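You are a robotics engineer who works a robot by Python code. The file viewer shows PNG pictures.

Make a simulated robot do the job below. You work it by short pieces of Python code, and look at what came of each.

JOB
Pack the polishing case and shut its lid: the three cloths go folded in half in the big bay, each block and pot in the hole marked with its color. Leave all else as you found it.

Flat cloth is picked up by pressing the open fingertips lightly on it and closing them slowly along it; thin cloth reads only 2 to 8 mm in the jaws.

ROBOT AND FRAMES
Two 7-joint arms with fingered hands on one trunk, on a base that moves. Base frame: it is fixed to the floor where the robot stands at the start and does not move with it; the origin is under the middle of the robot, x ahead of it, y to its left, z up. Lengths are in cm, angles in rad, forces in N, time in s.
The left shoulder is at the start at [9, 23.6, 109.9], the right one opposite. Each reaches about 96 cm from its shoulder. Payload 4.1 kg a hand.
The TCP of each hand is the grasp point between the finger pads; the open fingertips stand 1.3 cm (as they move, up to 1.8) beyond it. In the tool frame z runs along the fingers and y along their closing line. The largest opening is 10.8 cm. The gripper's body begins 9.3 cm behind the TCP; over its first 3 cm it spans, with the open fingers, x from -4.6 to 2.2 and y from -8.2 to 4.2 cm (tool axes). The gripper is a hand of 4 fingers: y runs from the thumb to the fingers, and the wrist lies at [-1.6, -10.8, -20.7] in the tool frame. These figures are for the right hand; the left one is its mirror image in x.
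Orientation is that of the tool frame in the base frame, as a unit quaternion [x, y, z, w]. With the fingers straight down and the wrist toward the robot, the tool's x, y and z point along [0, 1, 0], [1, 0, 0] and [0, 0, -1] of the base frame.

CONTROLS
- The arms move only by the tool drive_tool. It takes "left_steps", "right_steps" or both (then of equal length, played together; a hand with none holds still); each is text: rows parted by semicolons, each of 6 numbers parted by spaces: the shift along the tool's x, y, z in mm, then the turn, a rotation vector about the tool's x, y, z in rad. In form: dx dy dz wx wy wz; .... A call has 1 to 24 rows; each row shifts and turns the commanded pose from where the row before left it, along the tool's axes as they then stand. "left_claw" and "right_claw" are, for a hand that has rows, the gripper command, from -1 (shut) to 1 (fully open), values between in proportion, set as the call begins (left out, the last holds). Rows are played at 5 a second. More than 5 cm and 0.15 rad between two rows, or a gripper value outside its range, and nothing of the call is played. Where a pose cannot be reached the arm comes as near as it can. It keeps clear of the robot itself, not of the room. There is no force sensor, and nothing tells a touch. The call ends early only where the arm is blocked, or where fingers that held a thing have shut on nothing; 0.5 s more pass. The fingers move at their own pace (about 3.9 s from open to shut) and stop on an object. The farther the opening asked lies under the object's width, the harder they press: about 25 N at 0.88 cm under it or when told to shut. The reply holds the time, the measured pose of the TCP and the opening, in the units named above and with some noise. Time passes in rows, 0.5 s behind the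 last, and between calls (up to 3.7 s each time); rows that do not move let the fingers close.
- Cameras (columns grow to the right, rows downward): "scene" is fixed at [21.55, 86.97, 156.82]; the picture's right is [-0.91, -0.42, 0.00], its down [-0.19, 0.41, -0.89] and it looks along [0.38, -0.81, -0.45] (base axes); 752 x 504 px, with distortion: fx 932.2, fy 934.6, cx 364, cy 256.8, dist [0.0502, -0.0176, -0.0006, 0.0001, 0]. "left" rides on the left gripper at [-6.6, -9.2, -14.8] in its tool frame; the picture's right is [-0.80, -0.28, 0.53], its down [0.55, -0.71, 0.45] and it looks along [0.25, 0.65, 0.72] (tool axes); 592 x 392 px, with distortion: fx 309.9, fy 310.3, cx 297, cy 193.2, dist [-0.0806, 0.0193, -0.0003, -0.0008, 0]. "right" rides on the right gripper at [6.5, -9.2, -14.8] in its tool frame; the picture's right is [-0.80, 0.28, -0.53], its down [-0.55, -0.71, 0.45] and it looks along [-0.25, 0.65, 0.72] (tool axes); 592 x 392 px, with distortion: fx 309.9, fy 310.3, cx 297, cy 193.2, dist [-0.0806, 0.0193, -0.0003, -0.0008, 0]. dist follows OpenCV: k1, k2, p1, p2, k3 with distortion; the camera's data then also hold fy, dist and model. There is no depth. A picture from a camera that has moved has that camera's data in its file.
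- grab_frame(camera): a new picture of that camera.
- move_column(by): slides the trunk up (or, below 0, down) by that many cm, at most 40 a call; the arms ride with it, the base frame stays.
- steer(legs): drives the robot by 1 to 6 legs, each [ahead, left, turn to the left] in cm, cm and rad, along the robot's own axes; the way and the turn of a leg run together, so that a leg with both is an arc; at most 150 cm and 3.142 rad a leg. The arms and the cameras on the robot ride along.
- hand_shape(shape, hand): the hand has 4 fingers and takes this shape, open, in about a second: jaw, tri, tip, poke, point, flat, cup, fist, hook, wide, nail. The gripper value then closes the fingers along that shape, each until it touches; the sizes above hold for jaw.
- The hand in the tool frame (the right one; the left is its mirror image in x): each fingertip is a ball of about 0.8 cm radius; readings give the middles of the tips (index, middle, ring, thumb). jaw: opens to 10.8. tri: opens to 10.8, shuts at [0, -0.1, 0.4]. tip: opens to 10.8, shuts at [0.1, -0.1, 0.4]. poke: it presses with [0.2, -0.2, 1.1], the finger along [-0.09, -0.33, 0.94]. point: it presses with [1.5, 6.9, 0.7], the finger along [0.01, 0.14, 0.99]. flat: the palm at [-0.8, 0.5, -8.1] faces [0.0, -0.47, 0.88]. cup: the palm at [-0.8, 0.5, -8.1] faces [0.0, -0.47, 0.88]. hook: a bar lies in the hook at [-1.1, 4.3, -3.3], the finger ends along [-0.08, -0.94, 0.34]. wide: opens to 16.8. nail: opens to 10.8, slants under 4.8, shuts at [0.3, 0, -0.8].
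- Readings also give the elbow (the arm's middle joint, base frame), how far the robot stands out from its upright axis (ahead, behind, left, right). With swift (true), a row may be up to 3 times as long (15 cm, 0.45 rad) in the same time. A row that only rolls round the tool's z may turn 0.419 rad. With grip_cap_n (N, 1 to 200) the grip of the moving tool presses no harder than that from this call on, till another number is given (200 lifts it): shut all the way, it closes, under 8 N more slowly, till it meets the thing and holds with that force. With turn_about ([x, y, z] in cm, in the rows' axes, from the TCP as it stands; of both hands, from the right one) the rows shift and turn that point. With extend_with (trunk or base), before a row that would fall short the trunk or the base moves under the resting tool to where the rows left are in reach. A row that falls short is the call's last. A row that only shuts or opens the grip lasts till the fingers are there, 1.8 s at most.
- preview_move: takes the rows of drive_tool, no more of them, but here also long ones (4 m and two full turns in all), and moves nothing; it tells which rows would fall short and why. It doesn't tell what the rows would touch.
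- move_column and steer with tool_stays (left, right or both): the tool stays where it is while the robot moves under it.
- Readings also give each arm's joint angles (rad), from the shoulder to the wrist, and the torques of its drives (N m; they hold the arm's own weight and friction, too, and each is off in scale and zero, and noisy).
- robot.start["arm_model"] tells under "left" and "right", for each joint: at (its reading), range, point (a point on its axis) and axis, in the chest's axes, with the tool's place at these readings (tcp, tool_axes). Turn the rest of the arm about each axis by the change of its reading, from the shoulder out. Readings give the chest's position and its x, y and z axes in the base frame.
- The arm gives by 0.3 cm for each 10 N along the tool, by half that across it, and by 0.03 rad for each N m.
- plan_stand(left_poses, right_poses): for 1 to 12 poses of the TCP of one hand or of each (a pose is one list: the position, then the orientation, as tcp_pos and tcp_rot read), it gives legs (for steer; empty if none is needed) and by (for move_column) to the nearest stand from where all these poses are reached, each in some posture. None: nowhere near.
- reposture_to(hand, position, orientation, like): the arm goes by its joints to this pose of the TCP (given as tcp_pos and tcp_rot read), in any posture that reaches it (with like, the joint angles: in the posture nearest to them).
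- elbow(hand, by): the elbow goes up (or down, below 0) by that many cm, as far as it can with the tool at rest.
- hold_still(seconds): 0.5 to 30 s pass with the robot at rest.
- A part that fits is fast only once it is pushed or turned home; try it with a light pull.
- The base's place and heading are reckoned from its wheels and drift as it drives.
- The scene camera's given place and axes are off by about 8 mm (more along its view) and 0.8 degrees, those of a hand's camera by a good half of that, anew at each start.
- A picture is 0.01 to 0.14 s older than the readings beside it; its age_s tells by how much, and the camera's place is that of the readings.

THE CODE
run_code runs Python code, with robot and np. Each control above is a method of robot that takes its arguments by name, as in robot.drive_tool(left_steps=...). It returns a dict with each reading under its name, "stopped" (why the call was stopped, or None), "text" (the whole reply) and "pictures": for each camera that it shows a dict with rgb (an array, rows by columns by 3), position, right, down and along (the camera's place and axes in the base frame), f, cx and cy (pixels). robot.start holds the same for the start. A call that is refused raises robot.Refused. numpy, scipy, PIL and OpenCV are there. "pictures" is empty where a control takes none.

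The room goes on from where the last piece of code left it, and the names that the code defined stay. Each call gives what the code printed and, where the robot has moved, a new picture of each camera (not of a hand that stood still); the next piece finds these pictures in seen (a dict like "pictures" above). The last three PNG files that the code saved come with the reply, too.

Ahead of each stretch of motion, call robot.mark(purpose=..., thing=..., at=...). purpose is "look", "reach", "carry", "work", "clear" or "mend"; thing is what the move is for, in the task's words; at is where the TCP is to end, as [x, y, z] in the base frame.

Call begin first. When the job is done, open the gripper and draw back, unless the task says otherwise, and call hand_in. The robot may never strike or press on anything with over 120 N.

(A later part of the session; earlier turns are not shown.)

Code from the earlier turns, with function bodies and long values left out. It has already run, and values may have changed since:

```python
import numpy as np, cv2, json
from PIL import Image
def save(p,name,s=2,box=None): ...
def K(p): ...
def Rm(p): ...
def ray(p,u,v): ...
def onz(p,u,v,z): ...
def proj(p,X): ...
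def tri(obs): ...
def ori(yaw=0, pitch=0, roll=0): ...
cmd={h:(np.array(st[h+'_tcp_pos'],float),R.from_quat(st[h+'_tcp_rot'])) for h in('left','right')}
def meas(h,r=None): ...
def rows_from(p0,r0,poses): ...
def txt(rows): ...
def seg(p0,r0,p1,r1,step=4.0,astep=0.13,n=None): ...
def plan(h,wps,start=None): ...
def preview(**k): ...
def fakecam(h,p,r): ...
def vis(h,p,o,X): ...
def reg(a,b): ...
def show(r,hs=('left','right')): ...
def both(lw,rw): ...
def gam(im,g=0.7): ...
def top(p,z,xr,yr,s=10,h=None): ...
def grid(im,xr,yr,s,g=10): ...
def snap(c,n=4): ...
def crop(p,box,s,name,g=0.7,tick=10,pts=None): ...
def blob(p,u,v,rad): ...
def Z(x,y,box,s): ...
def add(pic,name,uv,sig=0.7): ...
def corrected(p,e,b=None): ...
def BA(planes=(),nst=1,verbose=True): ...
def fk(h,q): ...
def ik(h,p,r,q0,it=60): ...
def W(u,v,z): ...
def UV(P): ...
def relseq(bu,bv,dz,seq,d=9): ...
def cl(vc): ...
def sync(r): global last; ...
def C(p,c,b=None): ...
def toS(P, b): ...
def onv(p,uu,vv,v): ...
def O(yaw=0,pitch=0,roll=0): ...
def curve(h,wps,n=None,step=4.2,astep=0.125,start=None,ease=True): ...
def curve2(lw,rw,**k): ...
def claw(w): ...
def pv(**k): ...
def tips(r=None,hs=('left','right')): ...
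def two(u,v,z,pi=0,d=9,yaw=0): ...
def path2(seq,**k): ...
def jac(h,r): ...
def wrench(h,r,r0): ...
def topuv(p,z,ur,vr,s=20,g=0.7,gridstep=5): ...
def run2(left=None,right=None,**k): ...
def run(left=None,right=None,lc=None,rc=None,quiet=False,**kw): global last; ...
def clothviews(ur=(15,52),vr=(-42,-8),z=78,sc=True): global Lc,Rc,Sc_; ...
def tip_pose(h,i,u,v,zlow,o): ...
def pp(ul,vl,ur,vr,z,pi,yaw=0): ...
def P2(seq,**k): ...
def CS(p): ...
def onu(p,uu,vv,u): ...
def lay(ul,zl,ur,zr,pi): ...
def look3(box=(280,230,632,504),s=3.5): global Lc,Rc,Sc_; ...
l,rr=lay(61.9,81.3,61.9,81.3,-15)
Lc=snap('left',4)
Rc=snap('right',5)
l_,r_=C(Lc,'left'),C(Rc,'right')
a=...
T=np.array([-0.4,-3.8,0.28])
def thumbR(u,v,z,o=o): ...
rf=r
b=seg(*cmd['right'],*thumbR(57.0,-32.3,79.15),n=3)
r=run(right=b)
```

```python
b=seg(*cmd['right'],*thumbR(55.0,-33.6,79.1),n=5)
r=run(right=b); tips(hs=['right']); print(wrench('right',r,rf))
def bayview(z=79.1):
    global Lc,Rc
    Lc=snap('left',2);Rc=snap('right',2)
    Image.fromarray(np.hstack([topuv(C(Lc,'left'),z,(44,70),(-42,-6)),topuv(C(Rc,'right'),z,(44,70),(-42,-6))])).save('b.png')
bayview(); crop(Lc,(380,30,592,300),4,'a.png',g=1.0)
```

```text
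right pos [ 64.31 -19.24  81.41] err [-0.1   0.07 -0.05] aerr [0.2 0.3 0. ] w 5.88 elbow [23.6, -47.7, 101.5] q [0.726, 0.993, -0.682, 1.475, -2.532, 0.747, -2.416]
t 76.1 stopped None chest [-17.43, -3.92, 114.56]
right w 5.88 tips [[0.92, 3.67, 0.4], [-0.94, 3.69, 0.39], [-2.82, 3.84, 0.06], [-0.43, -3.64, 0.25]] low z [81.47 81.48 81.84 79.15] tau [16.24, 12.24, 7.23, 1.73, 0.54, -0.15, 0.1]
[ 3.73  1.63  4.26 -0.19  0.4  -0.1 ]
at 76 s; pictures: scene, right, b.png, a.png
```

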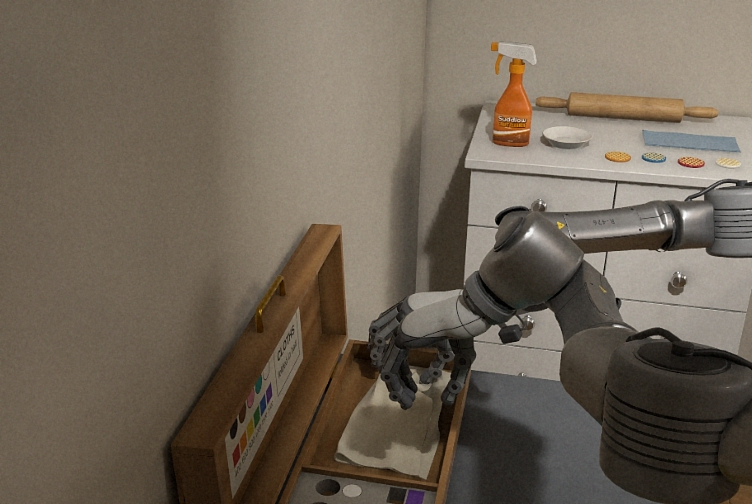

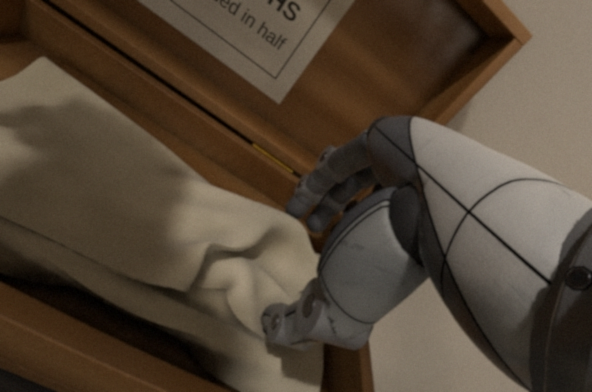

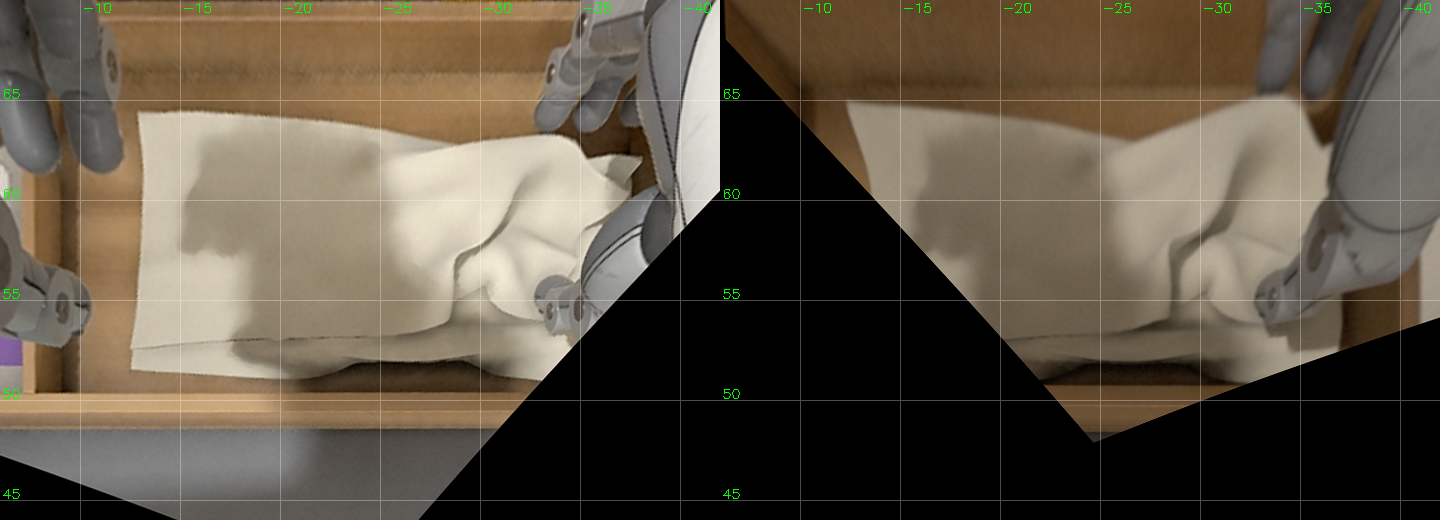

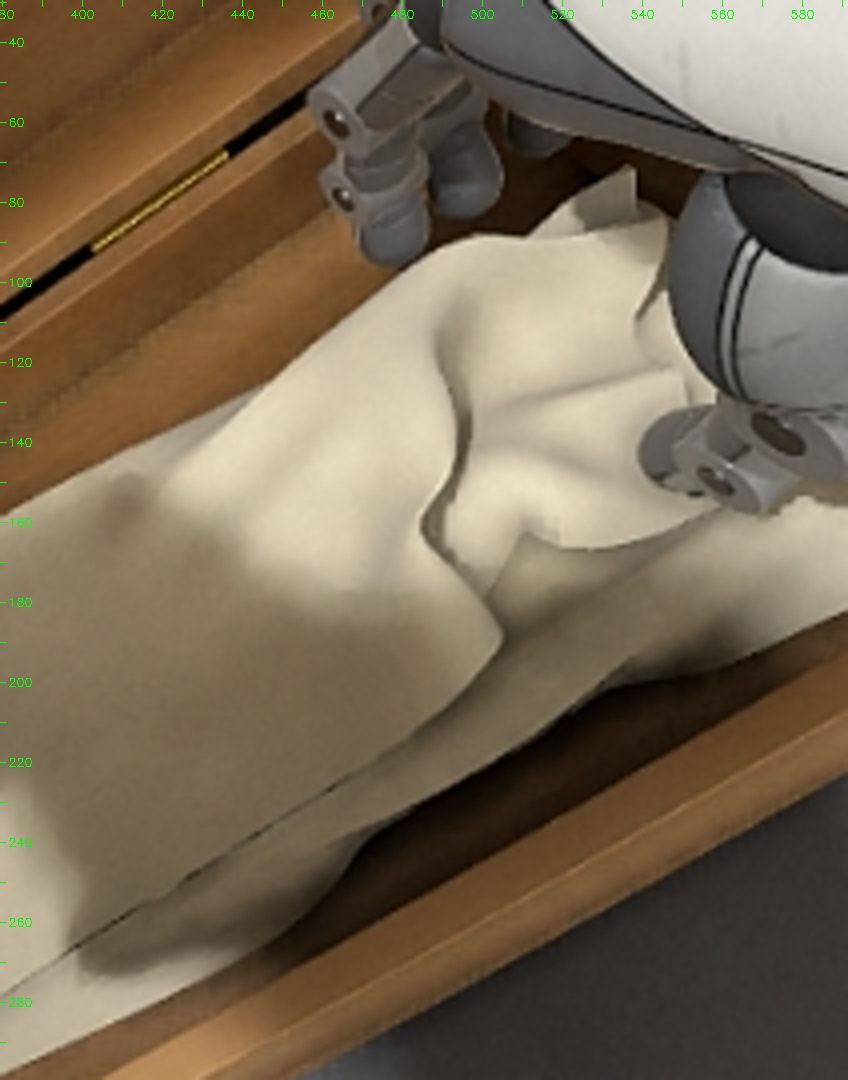

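```python
b=curve('right',[thumbR(55.0,-33.6,81.5),(W(55.5,-33.0,85),O(0,-5))],step=1.6)
r=run(right=b,rc=claw(3.5)); bayview()
Lc=snap('left',4);Rc=snap('right',5)
crop(Lc,(410,50,592,260),6,'a.png',g=1.2); crop(Rc,(160,180,340,392),6,'c.png',g=0.6)
```

```text
right pos [ 61.35 -19.79  84.78] err [-0.12 -0.01 -0.22] aerr [ 0.1  0.3 -0.2] w 3.64 elbow [25.4, -47.6, 105.9] q [0.86, 1.051, -0.745, 1.45, -2.211, 0.993, -2.571]
t 77.5 stopped None chest [-17.36, -3.94, 114.55]
at 78 s; pictures: scene, right, b.png, a.png, c.png
```

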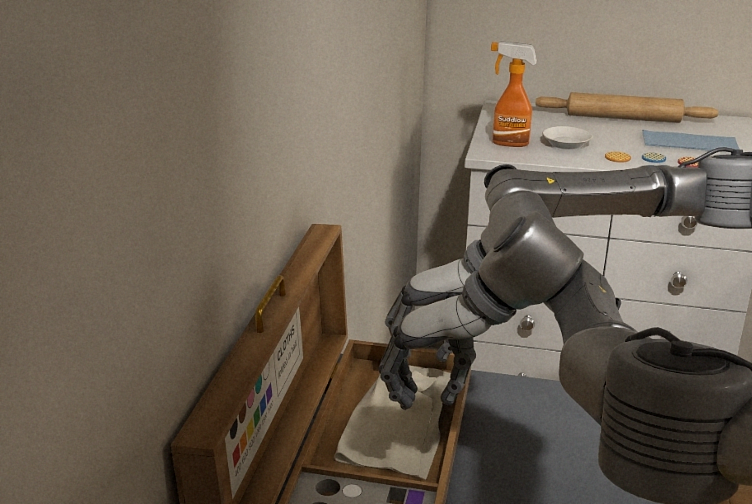

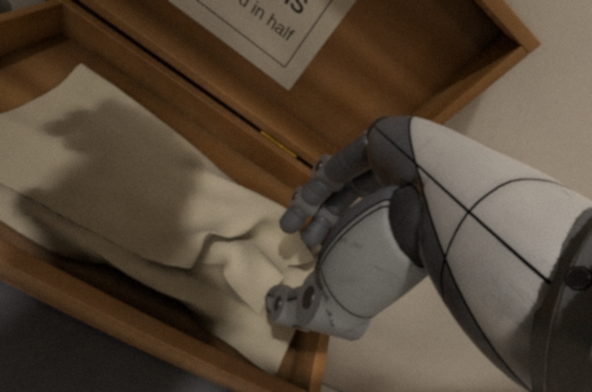

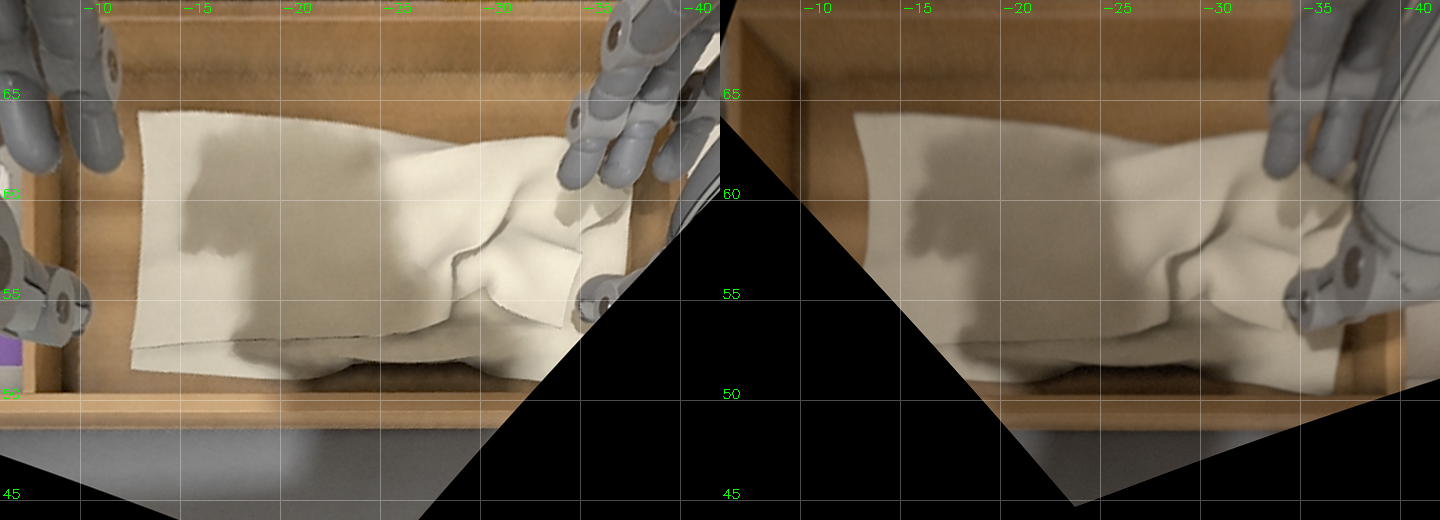

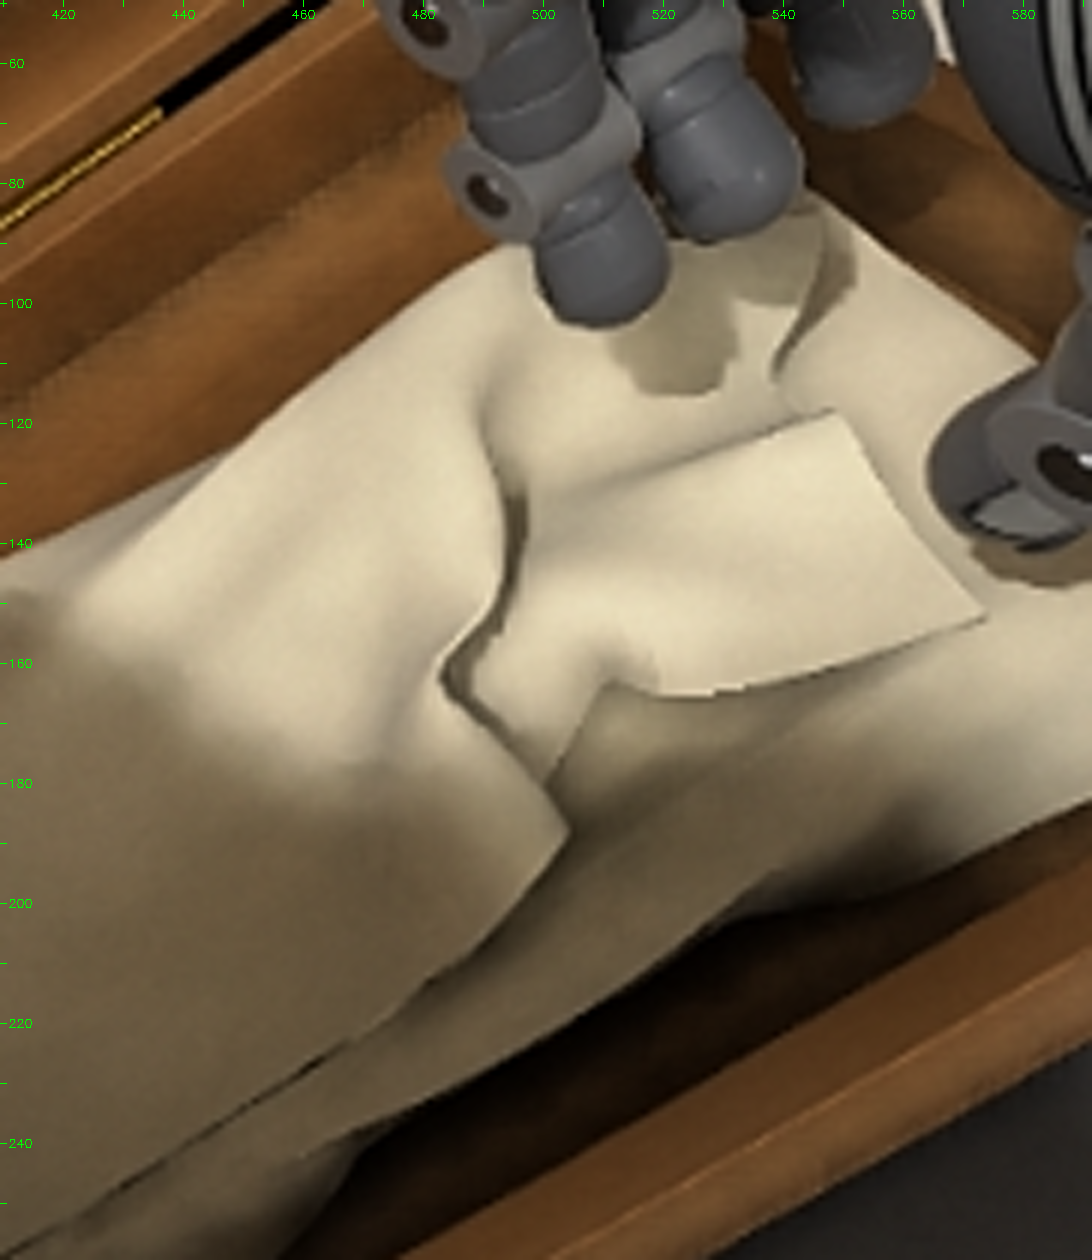

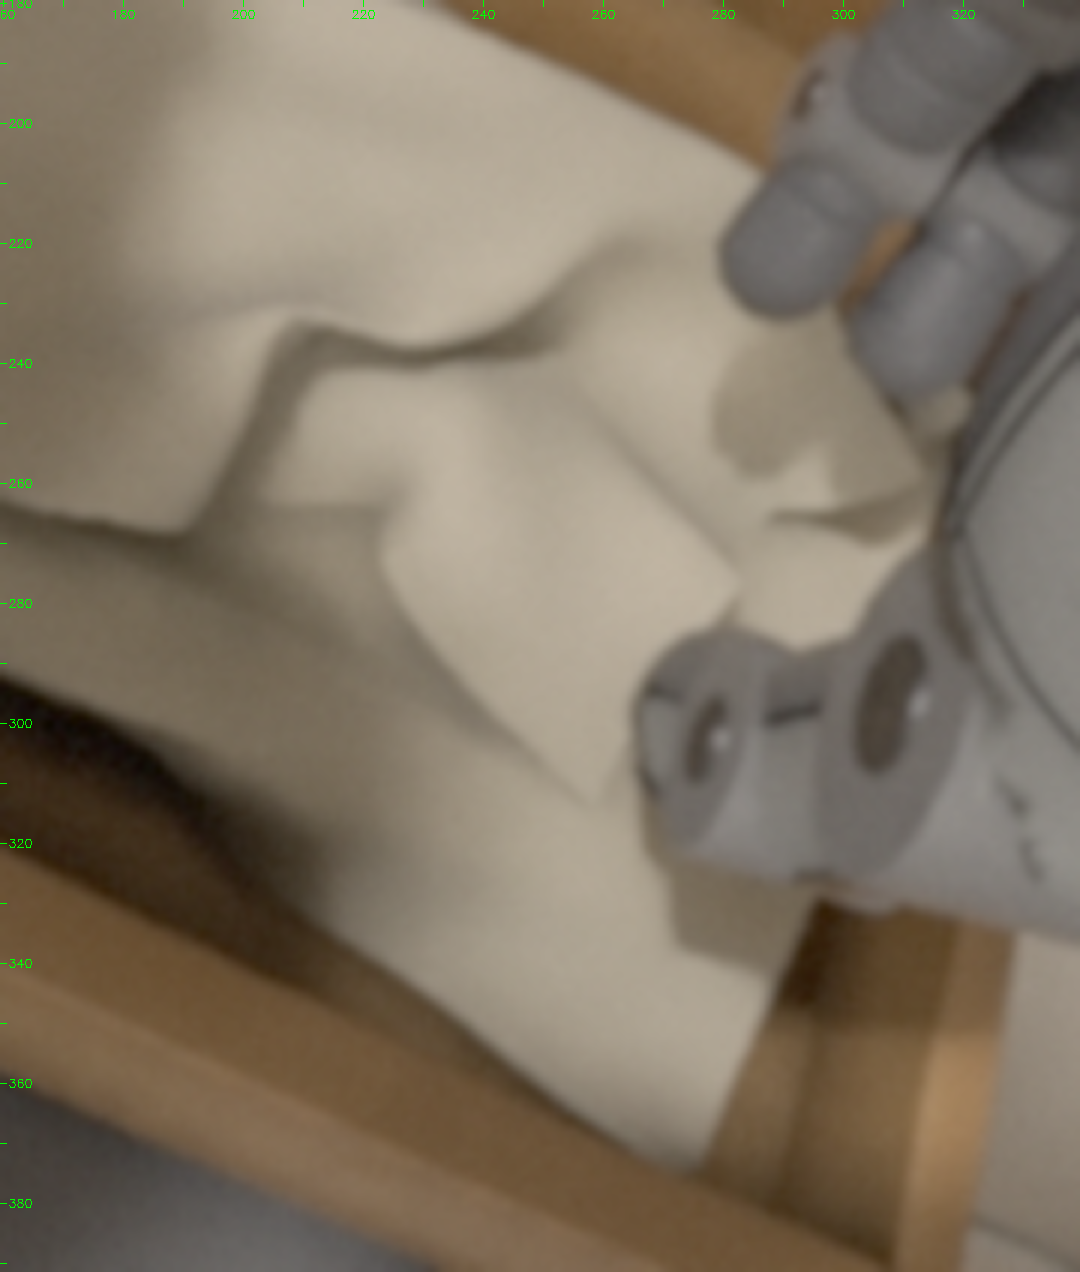

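```python
def thumbpose(h,u,v,z,o,w):
    T=np.array([(1 if h=='left' else -1)*0.07*w,-(w/2+0.8),0.25]); return (W(u,v,z+0.8)-o.apply(T),o)
oL=O(-28,-22,-12); oR=O(8,-16,0)
lw=[thumbpose('left',59,-20,85,oL,1.4),thumbpose('left',61.3,-24,81,oL,1.4),thumbpose('left',61.3,-24,78.65,oL,1.4)]
rw=[thumbpose('right',54.9,-33.1,83,oR,8.5),thumbpose('right',54.9,-33.1,81,oR,8.5),thumbpose('right',54.9,-33.1,79.1,oR,8.5)]
a,b=curve2(lw,rw,step=1.6)
b2=seg(*b[-1],*thumbpose('right',52.3,-35.6,79.1,oR,8.5),n=7)
print(len(a),pv(left=a,right=b+b2))
for h,p in(('left',a[-1]),('right',b[-1])):
    print(h,'tcp',UV(p[0]).round(1),'cam',UV(fakecam(h,*p)['position']).round(1),'wrist',UV(p[0]+p[1].apply([1.6 if h=='left' else -1.6,-10.8,-20.7])).round(1))
print('left tips',[UV(a[-1][0]+a[-1][1].apply(t)).round(1) for t in([-.85,1.5,.45],[1,1.5,.4],[2.7,1.5,.05])])
for p in(b[-1],b2[-1]): print('right tips',[UV(p[0]+p[1].apply(t)).round(1) for t in([.85,5,.45],[-1,5,.4],[-2.8,5,.05])])
```

```text
14 every row is in reach
left tcp [ 62.4 -24.6  80.3] cam [ 48.1 -20.8  91.4] wrist [ 49.7 -11.3  94.7]
right tcp [ 59.6 -31.8  81.5] cam [ 45.8 -27.2  93.1] wrist [ 43.8 -35.7  98.5]
left tips [array([ 63.3, -26.2,  80.6]), array([ 64.3, -24.6,  80.3]), array([ 65.1, -23.1,  80.3])]
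right tips [array([ 64.3, -30.3,  82.5]), array([ 64.6, -32.2,  82.5]), array([ 64.7, -33.9,  82.9])]
right tips [array([ 61.7, -32.8,  82.5]), array([ 62. , -34.7,  82.5]), array([ 62.1, -36.4,  82.9])]
at 78 s; pictures: scene
```

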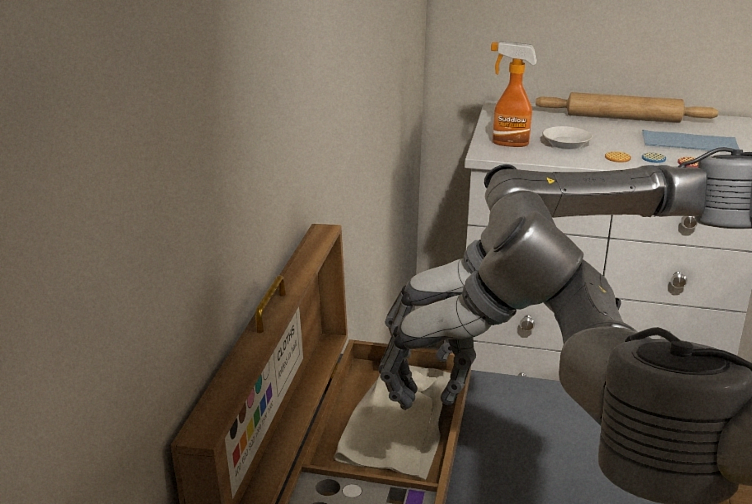

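```python
oL=O(-28,-22,-14)
lw=[thumbpose('left',59,-19,85,oL,1.4),thumbpose('left',61.3,-23,81,oL,1.4),thumbpose('left',61.3,-23,78.6,oL,1.4)]
a,b=curve2(lw,rw,step=1.6)
robot.mark(purpose='mend',thing='cream cloth',at=b2[-1][0].round(1).tolist())
r=run(a,b,lc=claw(1.4),rc=claw(8.5)); tips()
b2=seg(*cmd['right'],*thumbpose('right',52.4,-35.6,79.05,oR,8.5),n=8)
r=run(right=b2); tips(); bayview()
```

```text
left pos [66.2  -9.15 80.61] err [ 0.07 -0.05  0.4 ] aerr [ 0.  -0.2 -0.3] w 1.34 elbow [21.5, 17.5, 102.7] q [1.297, -0.016, -1.546, 0.644, 0.55, -0.225, 1.306]
right pos [ 65.02 -17.8   81.49] err [-0.14 -0.05 -0.04] aerr [-0.   0.3 -0. ] w 8.42 elbow [25.0, -46.3, 102.4] q [0.789, 0.974, -0.735, 1.325, -2.231, 0.667, -2.754]
t 80.8 stopped None chest [-17.57, -3.93, 114.63]
left w 1.34 tips [[-0.86, 1.52, 0.5], [0.91, 1.5, 0.43], [2.72, 1.44, 0.04], [0.04, -1.14, 0.27]] low z [80.13 79.79 79.71 79.13] tau [22.86, 4.04, 3.97, -0.77, -0.31, -0.35, 0.05]
right w 8.42 tips [[0.88, 5.02, 0.39], [-0.91, 5.03, 0.39], [-2.78, 5.13, 0.12], [-0.51, -4.83, 0.26]] low z [81.68 81.68 81.96 79.13] tau [19.73, 11.81, 8.19, 1.65, 0.82, -0.73, 0.01]
right pos [ 63.21 -20.66  81.51] err [-0.07  0.08  0.03] aerr [0.  0.4 0. ] w 8.6 elbow [23.2, -49.0, 103.1] q [0.735, 1.049, -0.724, 1.393, -2.199, 0.646, -2.751]
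t 82.9 stopped None chest [-17.59, -3.95, 114.61]
left w 1.46 tips [[-0.86, 1.52, 0.5], [0.91, 1.5, 0.43], [2.72, 1.44, 0.04], [0.1, -1.37, 0.26]] low z [80.21 79.87 79.79 79.11] tau [20.3, 4.88, 3.17, -1.62, -0.24, -0.72, -0.09]
right w 8.6 tips [[0.88, 5.02, 0.39], [-0.91, 5.03, 0.39], [-2.78, 5.13, 0.12], [-0.59, -5.08, 0.25]] low z [81.69 81.69 81.97 79.1 ] tau [17.0, 13.36, 7.44, 0.3, 0.48, -0.15, -0.11]
at 83 s; pictures: scene, right, left, b.png
```

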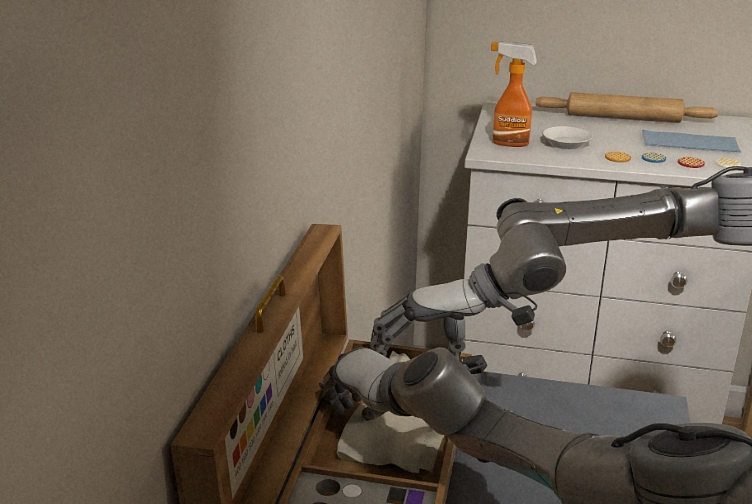

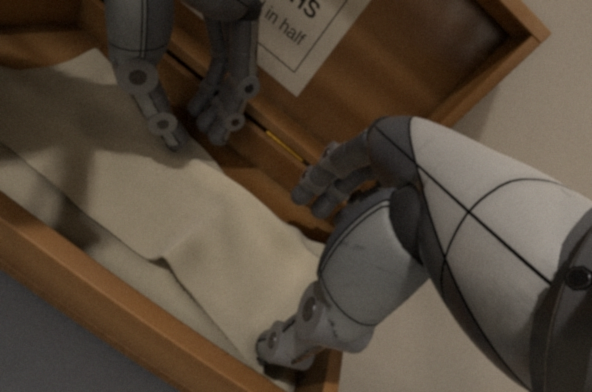

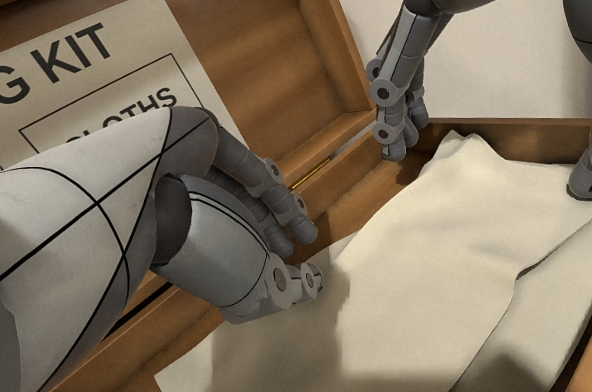

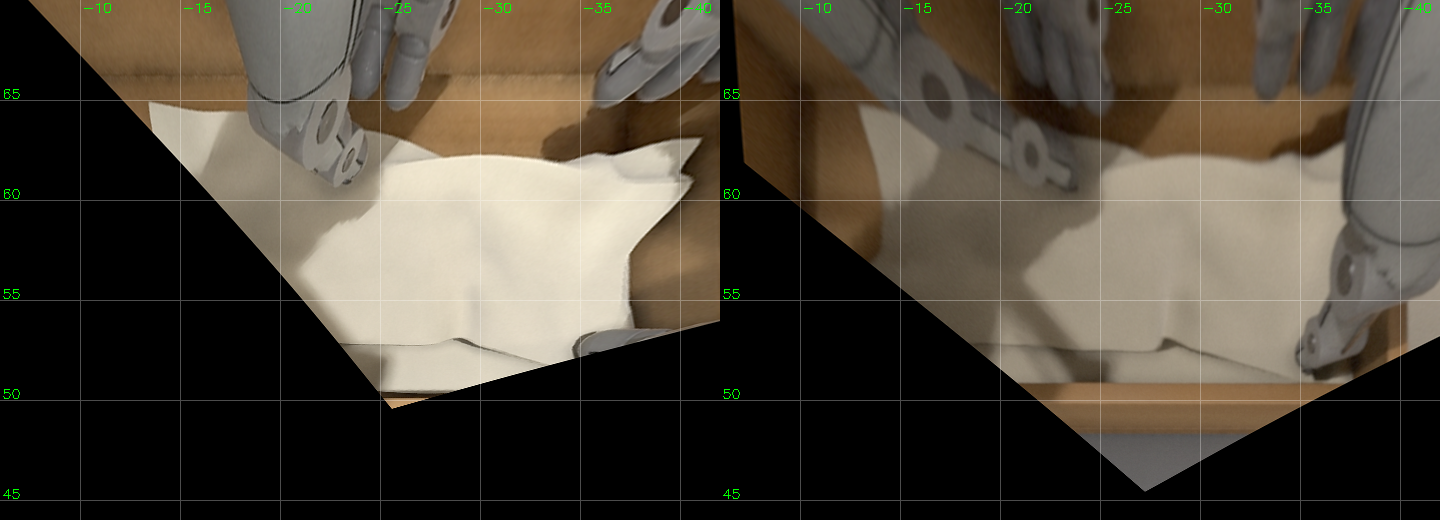

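```python
a=[thumbpose('left',61.3,-23,78.8,oL,1.4)]*3+seg(*thumbpose('left',61.3,-23,78.85,oL,1.4),*thumbpose('left',61.7,-21.1,78.85,oL,1.4),n=5)
a+=curve('left',[thumbpose('left',61.6,-20.8,82,oL,1.4),(W(52,-12,91),O(0,-3))],start=a[-1],step=3)
b=curve('right',[thumbpose('right',52.6,-35.5,82.5,oR,8.5),(W(55,-33,87),O(0,-8)),(W(52,-31,91),O(0,-3))],step=1.2,n=len(a))
robot.mark(purpose='mend',thing='cream cloth',at=W(62.5,-22.5,80.5).round(1).tolist())
r=run(a,b); bayview()
```

```text
left pos [ 5.330e+01 -9.000e-02  9.091e+01] err [-0.07 -0.   -0.09] aerr [ 0.1 -0.  -0.1] w 1.29 elbow [23.5, 28.1, 115.5] q [1.548, 0.339, -1.525, 1.541, 0.841, -1.332, 1.684]
right pos [ 57.55 -18.68  90.8 ] err [-0.06 -0.07 -0.2 ] aerr [-0.1  0.3 -0.1] w 8.3 elbow [25.2, -48.8, 108.8] q [0.906, 1.115, -0.703, 1.607, -2.159, 1.166, -2.505]
t 86.8 stopped None chest [-17.38, -3.94, 114.66]
at 87 s; pictures: scene, right, left, b.png
```

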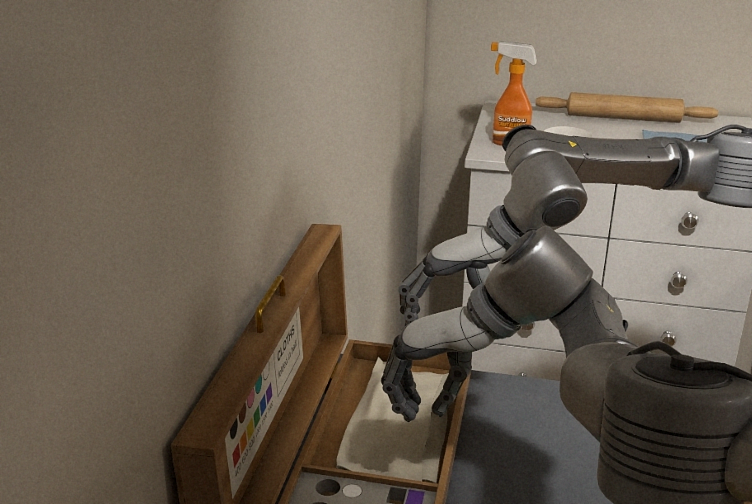

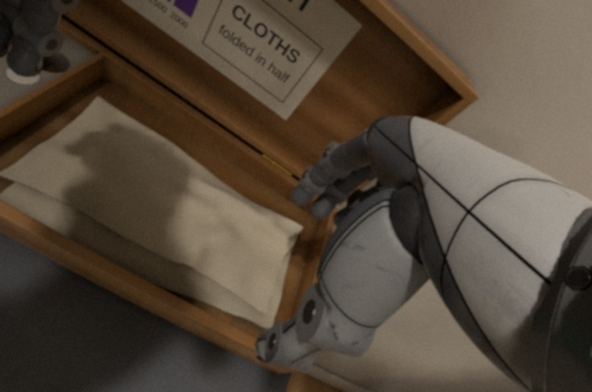

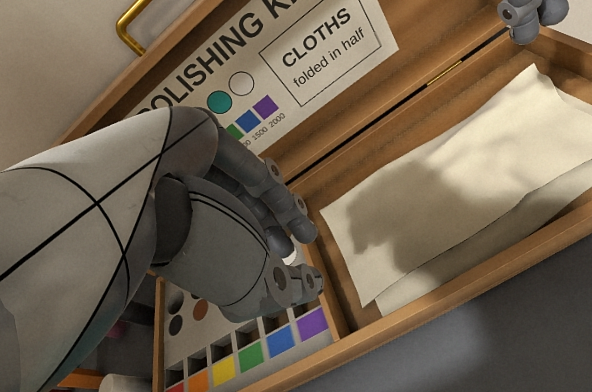

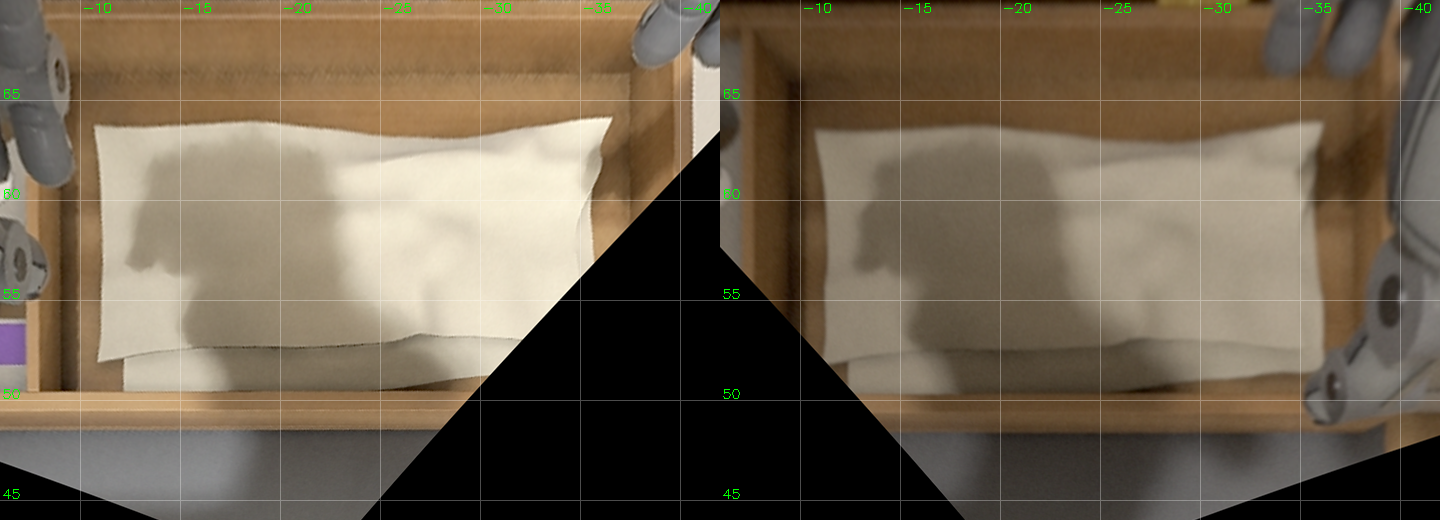

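```python
G=(32.9,13.9,32.2,-6.05)
a,b=P2([pp(40,7,40,-13,90,0,-1),pp(*G,82,-0.5,-2)],step=3.6)
l,rr=pp(*G,79.0,-0.5,-2)
a+=seg(*a[-1],*l,n=3); b+=seg(*b[-1],*rr,n=3)
print(len(a),pv(left=a,right=b))
robot.mark(purpose='reach',thing='teal cloth',at=W(32.5,3.9,79.2).round(1).tolist())
r=run(a,b,lc=claw(7.3),rc=claw(7.3)); tips()
def actual_pitch(h):
    p,q=meas(h); y=q.apply([0,1,0]); return round(-np.degrees(np.arcsin(y[2])),2)
print([actual_pitch(h) for h in('left','right')])
clothviews((15,52),(-13,21),sc=False)
```

```text
14 every row is in reach
left pos [28.92 21.   79.31] err [-0.05  0.11  0.31] aerr [-0.   0.   0.1] w 7.5 elbow [7.5, 51.8, 108.6] q [1.112, 0.981, -1.702, 2.36, 0.311, -1.379, 1.868]
right pos [32.6   1.33 79.27] err [-0.14  0.04  0.27] aerr [-0.2  0.2  0.1] w 7.41 elbow [30.1, -34.8, 101.1] q [0.983, 0.696, -1.126, 2.124, -2.604, 1.662, -1.656]
t 90.1 stopped None chest [-17.69, -3.77, 114.77]
left w 7.5 tips [[-0.79, 4.23, 0.49], [1.08, 4.36, 0.4], [2.77, 4.16, 0.12], [0.46, -4.49, 0.28]] low z [78.06 78.15 78.42 78.19] tau [15.05, 7.35, 4.89, 3.44, 0.23, 0.12, 0.03]
right w 7.41 tips [[0.91, 4.41, 0.37], [-0.95, 4.39, 0.34], [-2.83, 4.45, 0.19], [-0.52, -4.52, 0.22]] low z [78.12 78.16 78.31 78.23] tau [13.84, 3.84, 4.76, 1.16, 0.86, -0.52, 0.28]
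[np.float64(-0.48), np.float64(-0.31)]
at 90 s; pictures: scene, right, left, b.png
```

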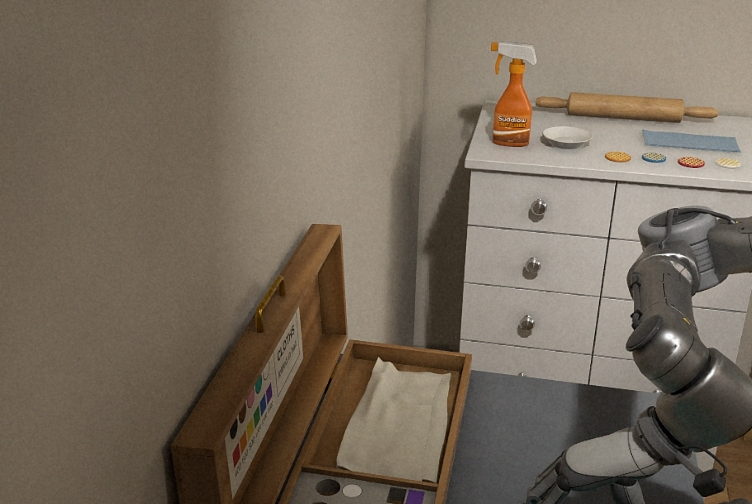

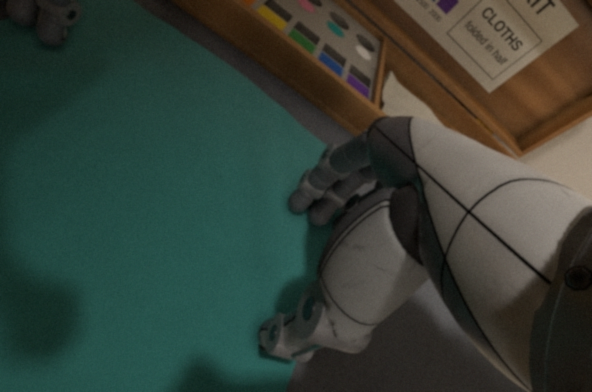

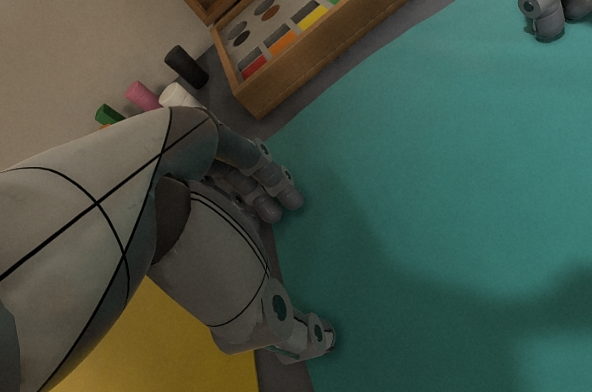

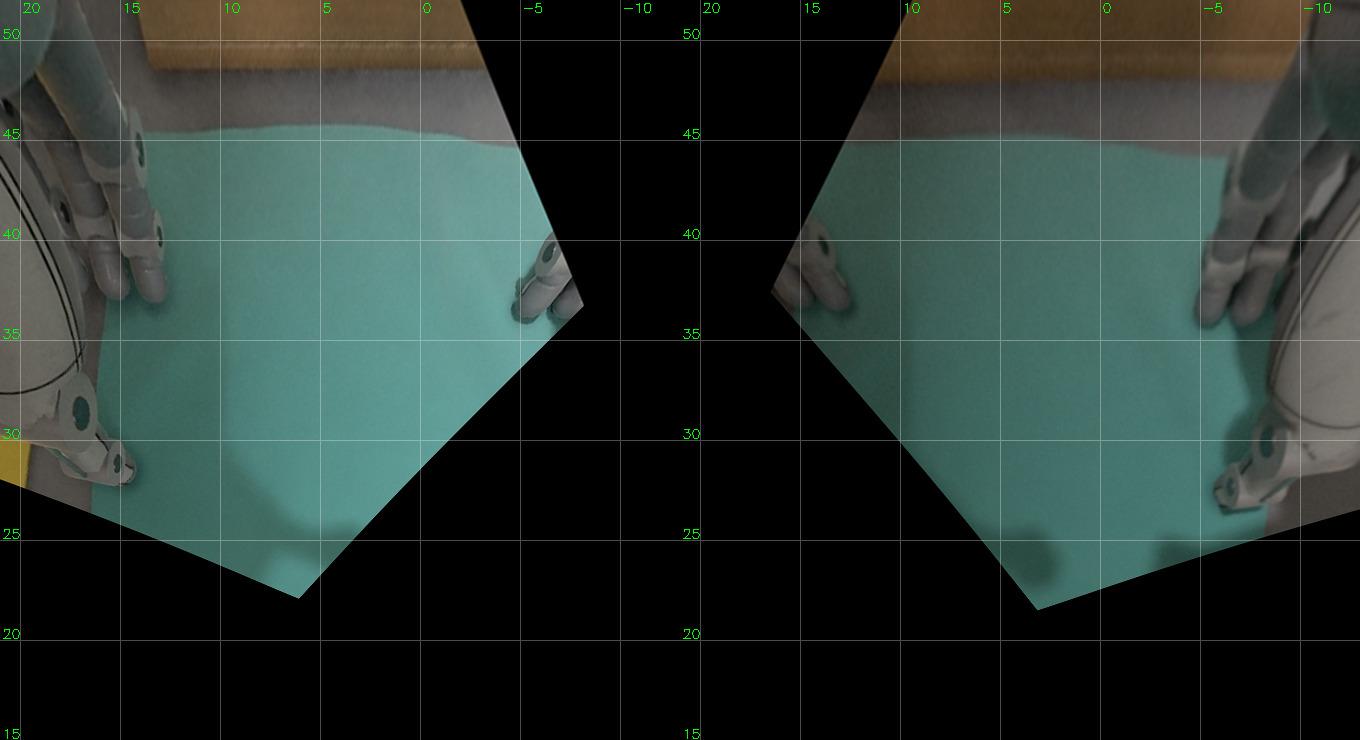

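```python
robot.mark(purpose='work',thing='teal cloth',at=W(32.5,3.9,79.2).round(1).tolist())
l=pp(*G,78.95,-0.55,-2)[0]; rr=pp(*G,78.95,-0.75,-2)[1]
r=run([l]*13,[rr]*13,lc=-1,rc=-1); tips(); print([actual_pitch(h) for h in('left','right')])
clothviews((15,52),(-13,21),sc=False)
```

```text
left pos [29.1  21.21 79.34] err [0.13 0.32 0.39] aerr [-0.1 -0.7  0.4] w 0.53 elbow [7.3, 51.8, 108.5] q [1.108, 0.983, -1.702, 2.36, 0.295, -1.382, 1.871]
right pos [32.72  1.31 79.2 ] err [-0.02  0.02  0.25] aerr [-0.1 -0.2 -0. ] w 1.5 elbow [30.0, -34.9, 101.1] q [0.981, 0.698, -1.129, 2.129, -2.618, 1.663, -1.651]
t 93.2 stopped None chest [-17.66, -3.74, 114.74]
left w 0.53 tips [[-1.0, 1.09, 0.44], [0.89, 0.67, 0.46], [2.72, 0.4, -0.02], [-0.21, -0.08, -0.07]] low z [78.13 78.09 78.56 78.61] tau [13.62, 3.85, 4.07, 5.92, 0.84, 1.13, 0.07]
right w 1.5 tips [[0.87, 1.14, 0.28], [-0.96, 1.54, 0.31], [-2.82, 1.01, 0.0], [0.21, -0.14, -0.34]] low z [78.14 78.12 78.42 78.74] tau [14.47, 2.55, 4.41, 2.46, 1.32, -0.99, 0.15]
[np.float64(-1.2), np.float64(-0.88)]
at 94 s; pictures: scene, right, left, b.png
```

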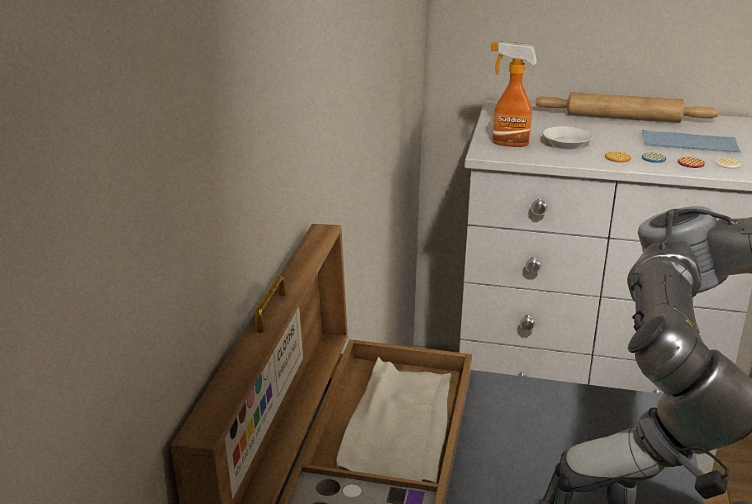

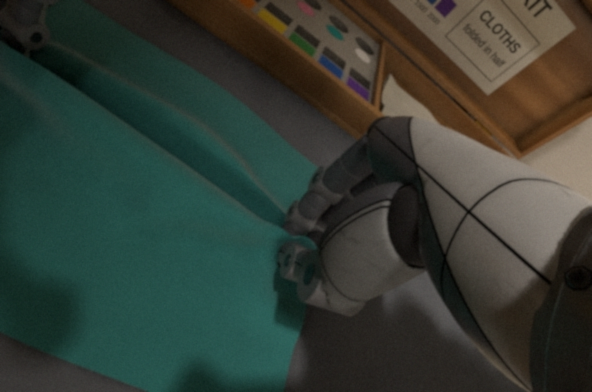

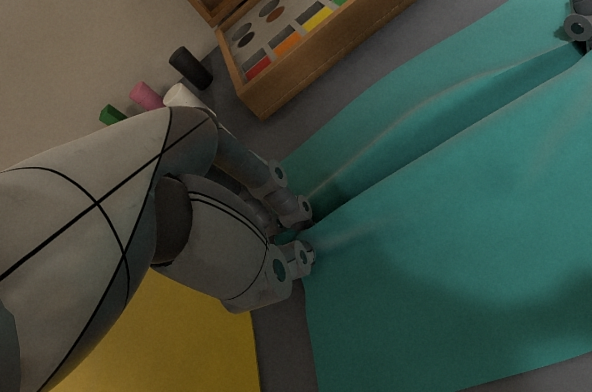

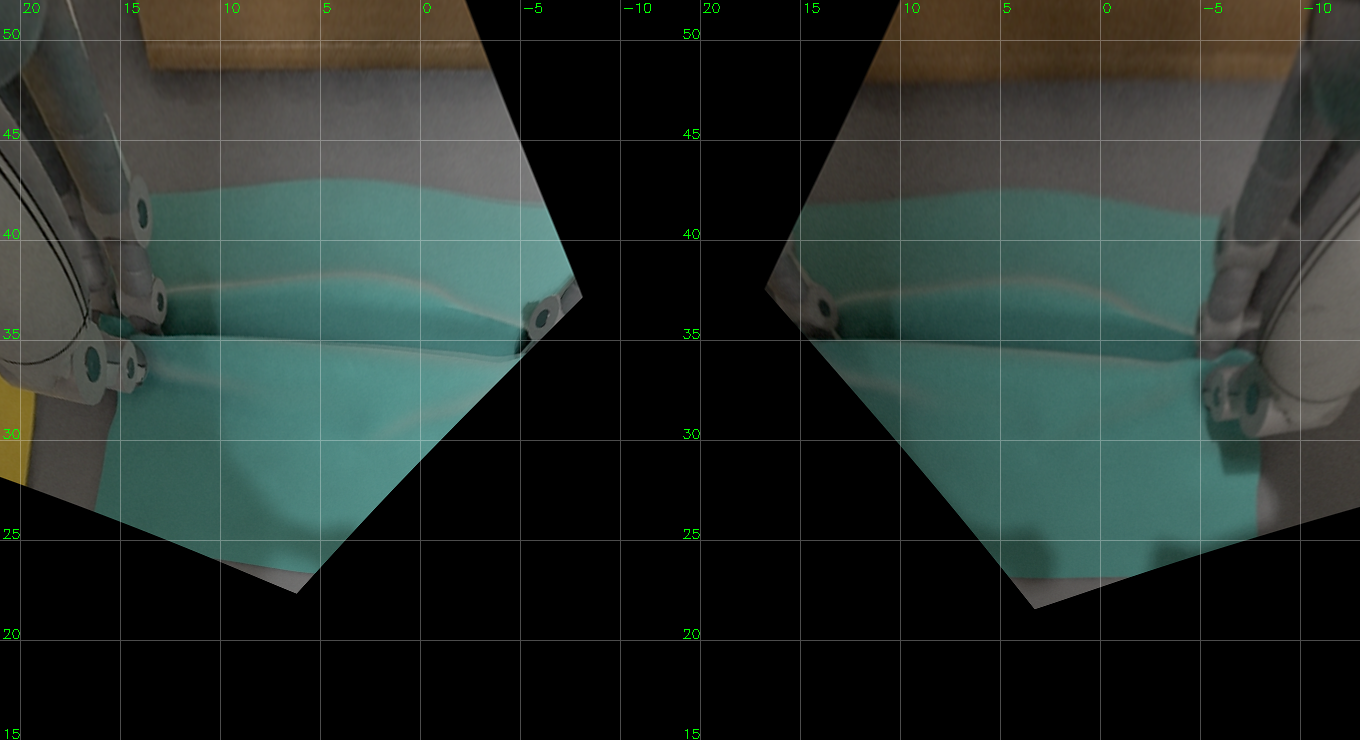

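```python
l=pp(*G,79.45,-0.55,-2)[0]; rr=pp(*G,79.4,-0.75,-2)[1]
r=run([l]*4,[rr]*4); tips()
```

```text
left pos [28.91 20.9  79.42] err [-0.06  0.01 -0.03] aerr [-0.3 -0.  -0. ] w 0.44 elbow [7.6, 51.7, 109.0] q [1.126, 0.983, -1.717, 2.367, 0.309, -1.375, 1.88]
right pos [32.52  1.38 79.41] err [-0.22  0.09  0.01] aerr [-0.1  0.3  0.2] w 0.59 elbow [30.1, -34.8, 101.2] q [0.986, 0.698, -1.126, 2.133, -2.606, 1.667, -1.653]
t 95.2 stopped None chest [-17.6, -3.74, 114.75]
left w 0.44 tips [[-0.73, 1.2, 0.46], [1.04, 0.72, 0.31], [2.71, 0.32, -0.05], [-0.21, -0.08, -0.07]] low z [78.18 78.31 78.66 78.69] tau [17.7, 9.39, 6.97, 2.69, -0.78, -0.55, -0.02]
right w 0.59 tips [[0.67, 1.18, 0.48], [-0.94, 0.97, 0.37], [-2.77, 0.58, 0.03], [0.28, 0.18, -0.21]] low z [78.14 78.25 78.59 78.82] tau [16.99, 5.85, 6.85, 1.13, 0.12, 0.33, -0.01]
at 95 s; pictures: scene, right, left
```

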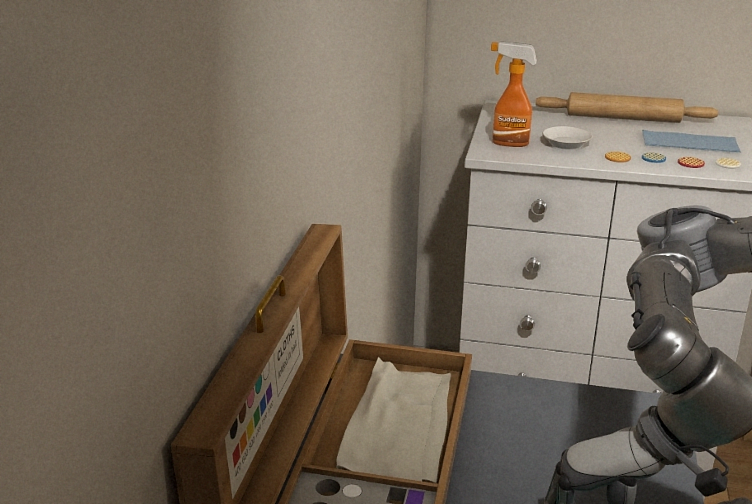

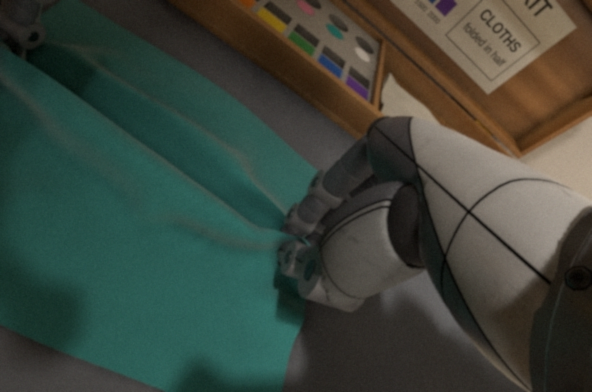

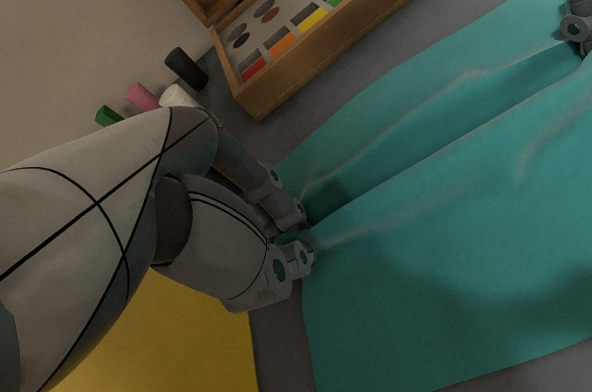

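```python
robot.mark(purpose='carry',thing='teal cloth',at=W(61,-23.5,81.5).round(1).tolist())
vl,vr=-13.45,-33.45
a,b=P2([pp(33.2,13.9,32.6,-6.1,83,-1,-2),pp(35,13,34.6,-7,90,-3,-1),pp(40,2,40,-18,94,-8,0),pp(45,vl,45,vr,94.5,-12,0)],step=2.4)
print(len(a),pv(left=a,right=b))
r=run(a,b); tips(); look3((360,230,712,504))
```

```text
18 every row is in reach
left pos [46.8  -3.03 94.46] err [-0.07  0.03 -0.04] aerr [-0.2  0.1  0.1] w 0.09 elbow [23.5, 28.4, 116.6] q [1.573, 0.353, -1.531, 1.827, 0.689, -1.557, 1.902]
right pos [ 51.26 -22.59  94.29] err [-0.07 -0.03 -0.21] aerr [-0.1  0.2  0.1] w 0.39 elbow [19.2, -55.5, 115.9] q [0.902, 1.424, -0.824, 1.951, -2.199, 0.986, -2.22]
t 99.4 stopped None chest [-17.44, -3.98, 114.63]
left w 0.09 tips [[-1.32, 1.0, 0.5], [1.18, 0.56, 0.44], [2.71, 0.06, 0.04], [-0.2, 0.1, -0.11]] low z [93.38 93.34 93.63 93.79] tau [25.19, 8.25, 11.68, -0.38, -2.05, -0.32, 0.14]
right w 0.39 tips [[0.81, 1.18, 0.43], [-1.0, 0.86, 0.31], [-2.7, 0.43, 0.06], [0.29, 0.13, -0.06]] low z [93.31 93.36 93.52 93.58] tau [16.26, 12.53, 9.57, -0.75, 0.04, -0.56, 0.17]
at 100 s; pictures: scene, right, left, a.png
```

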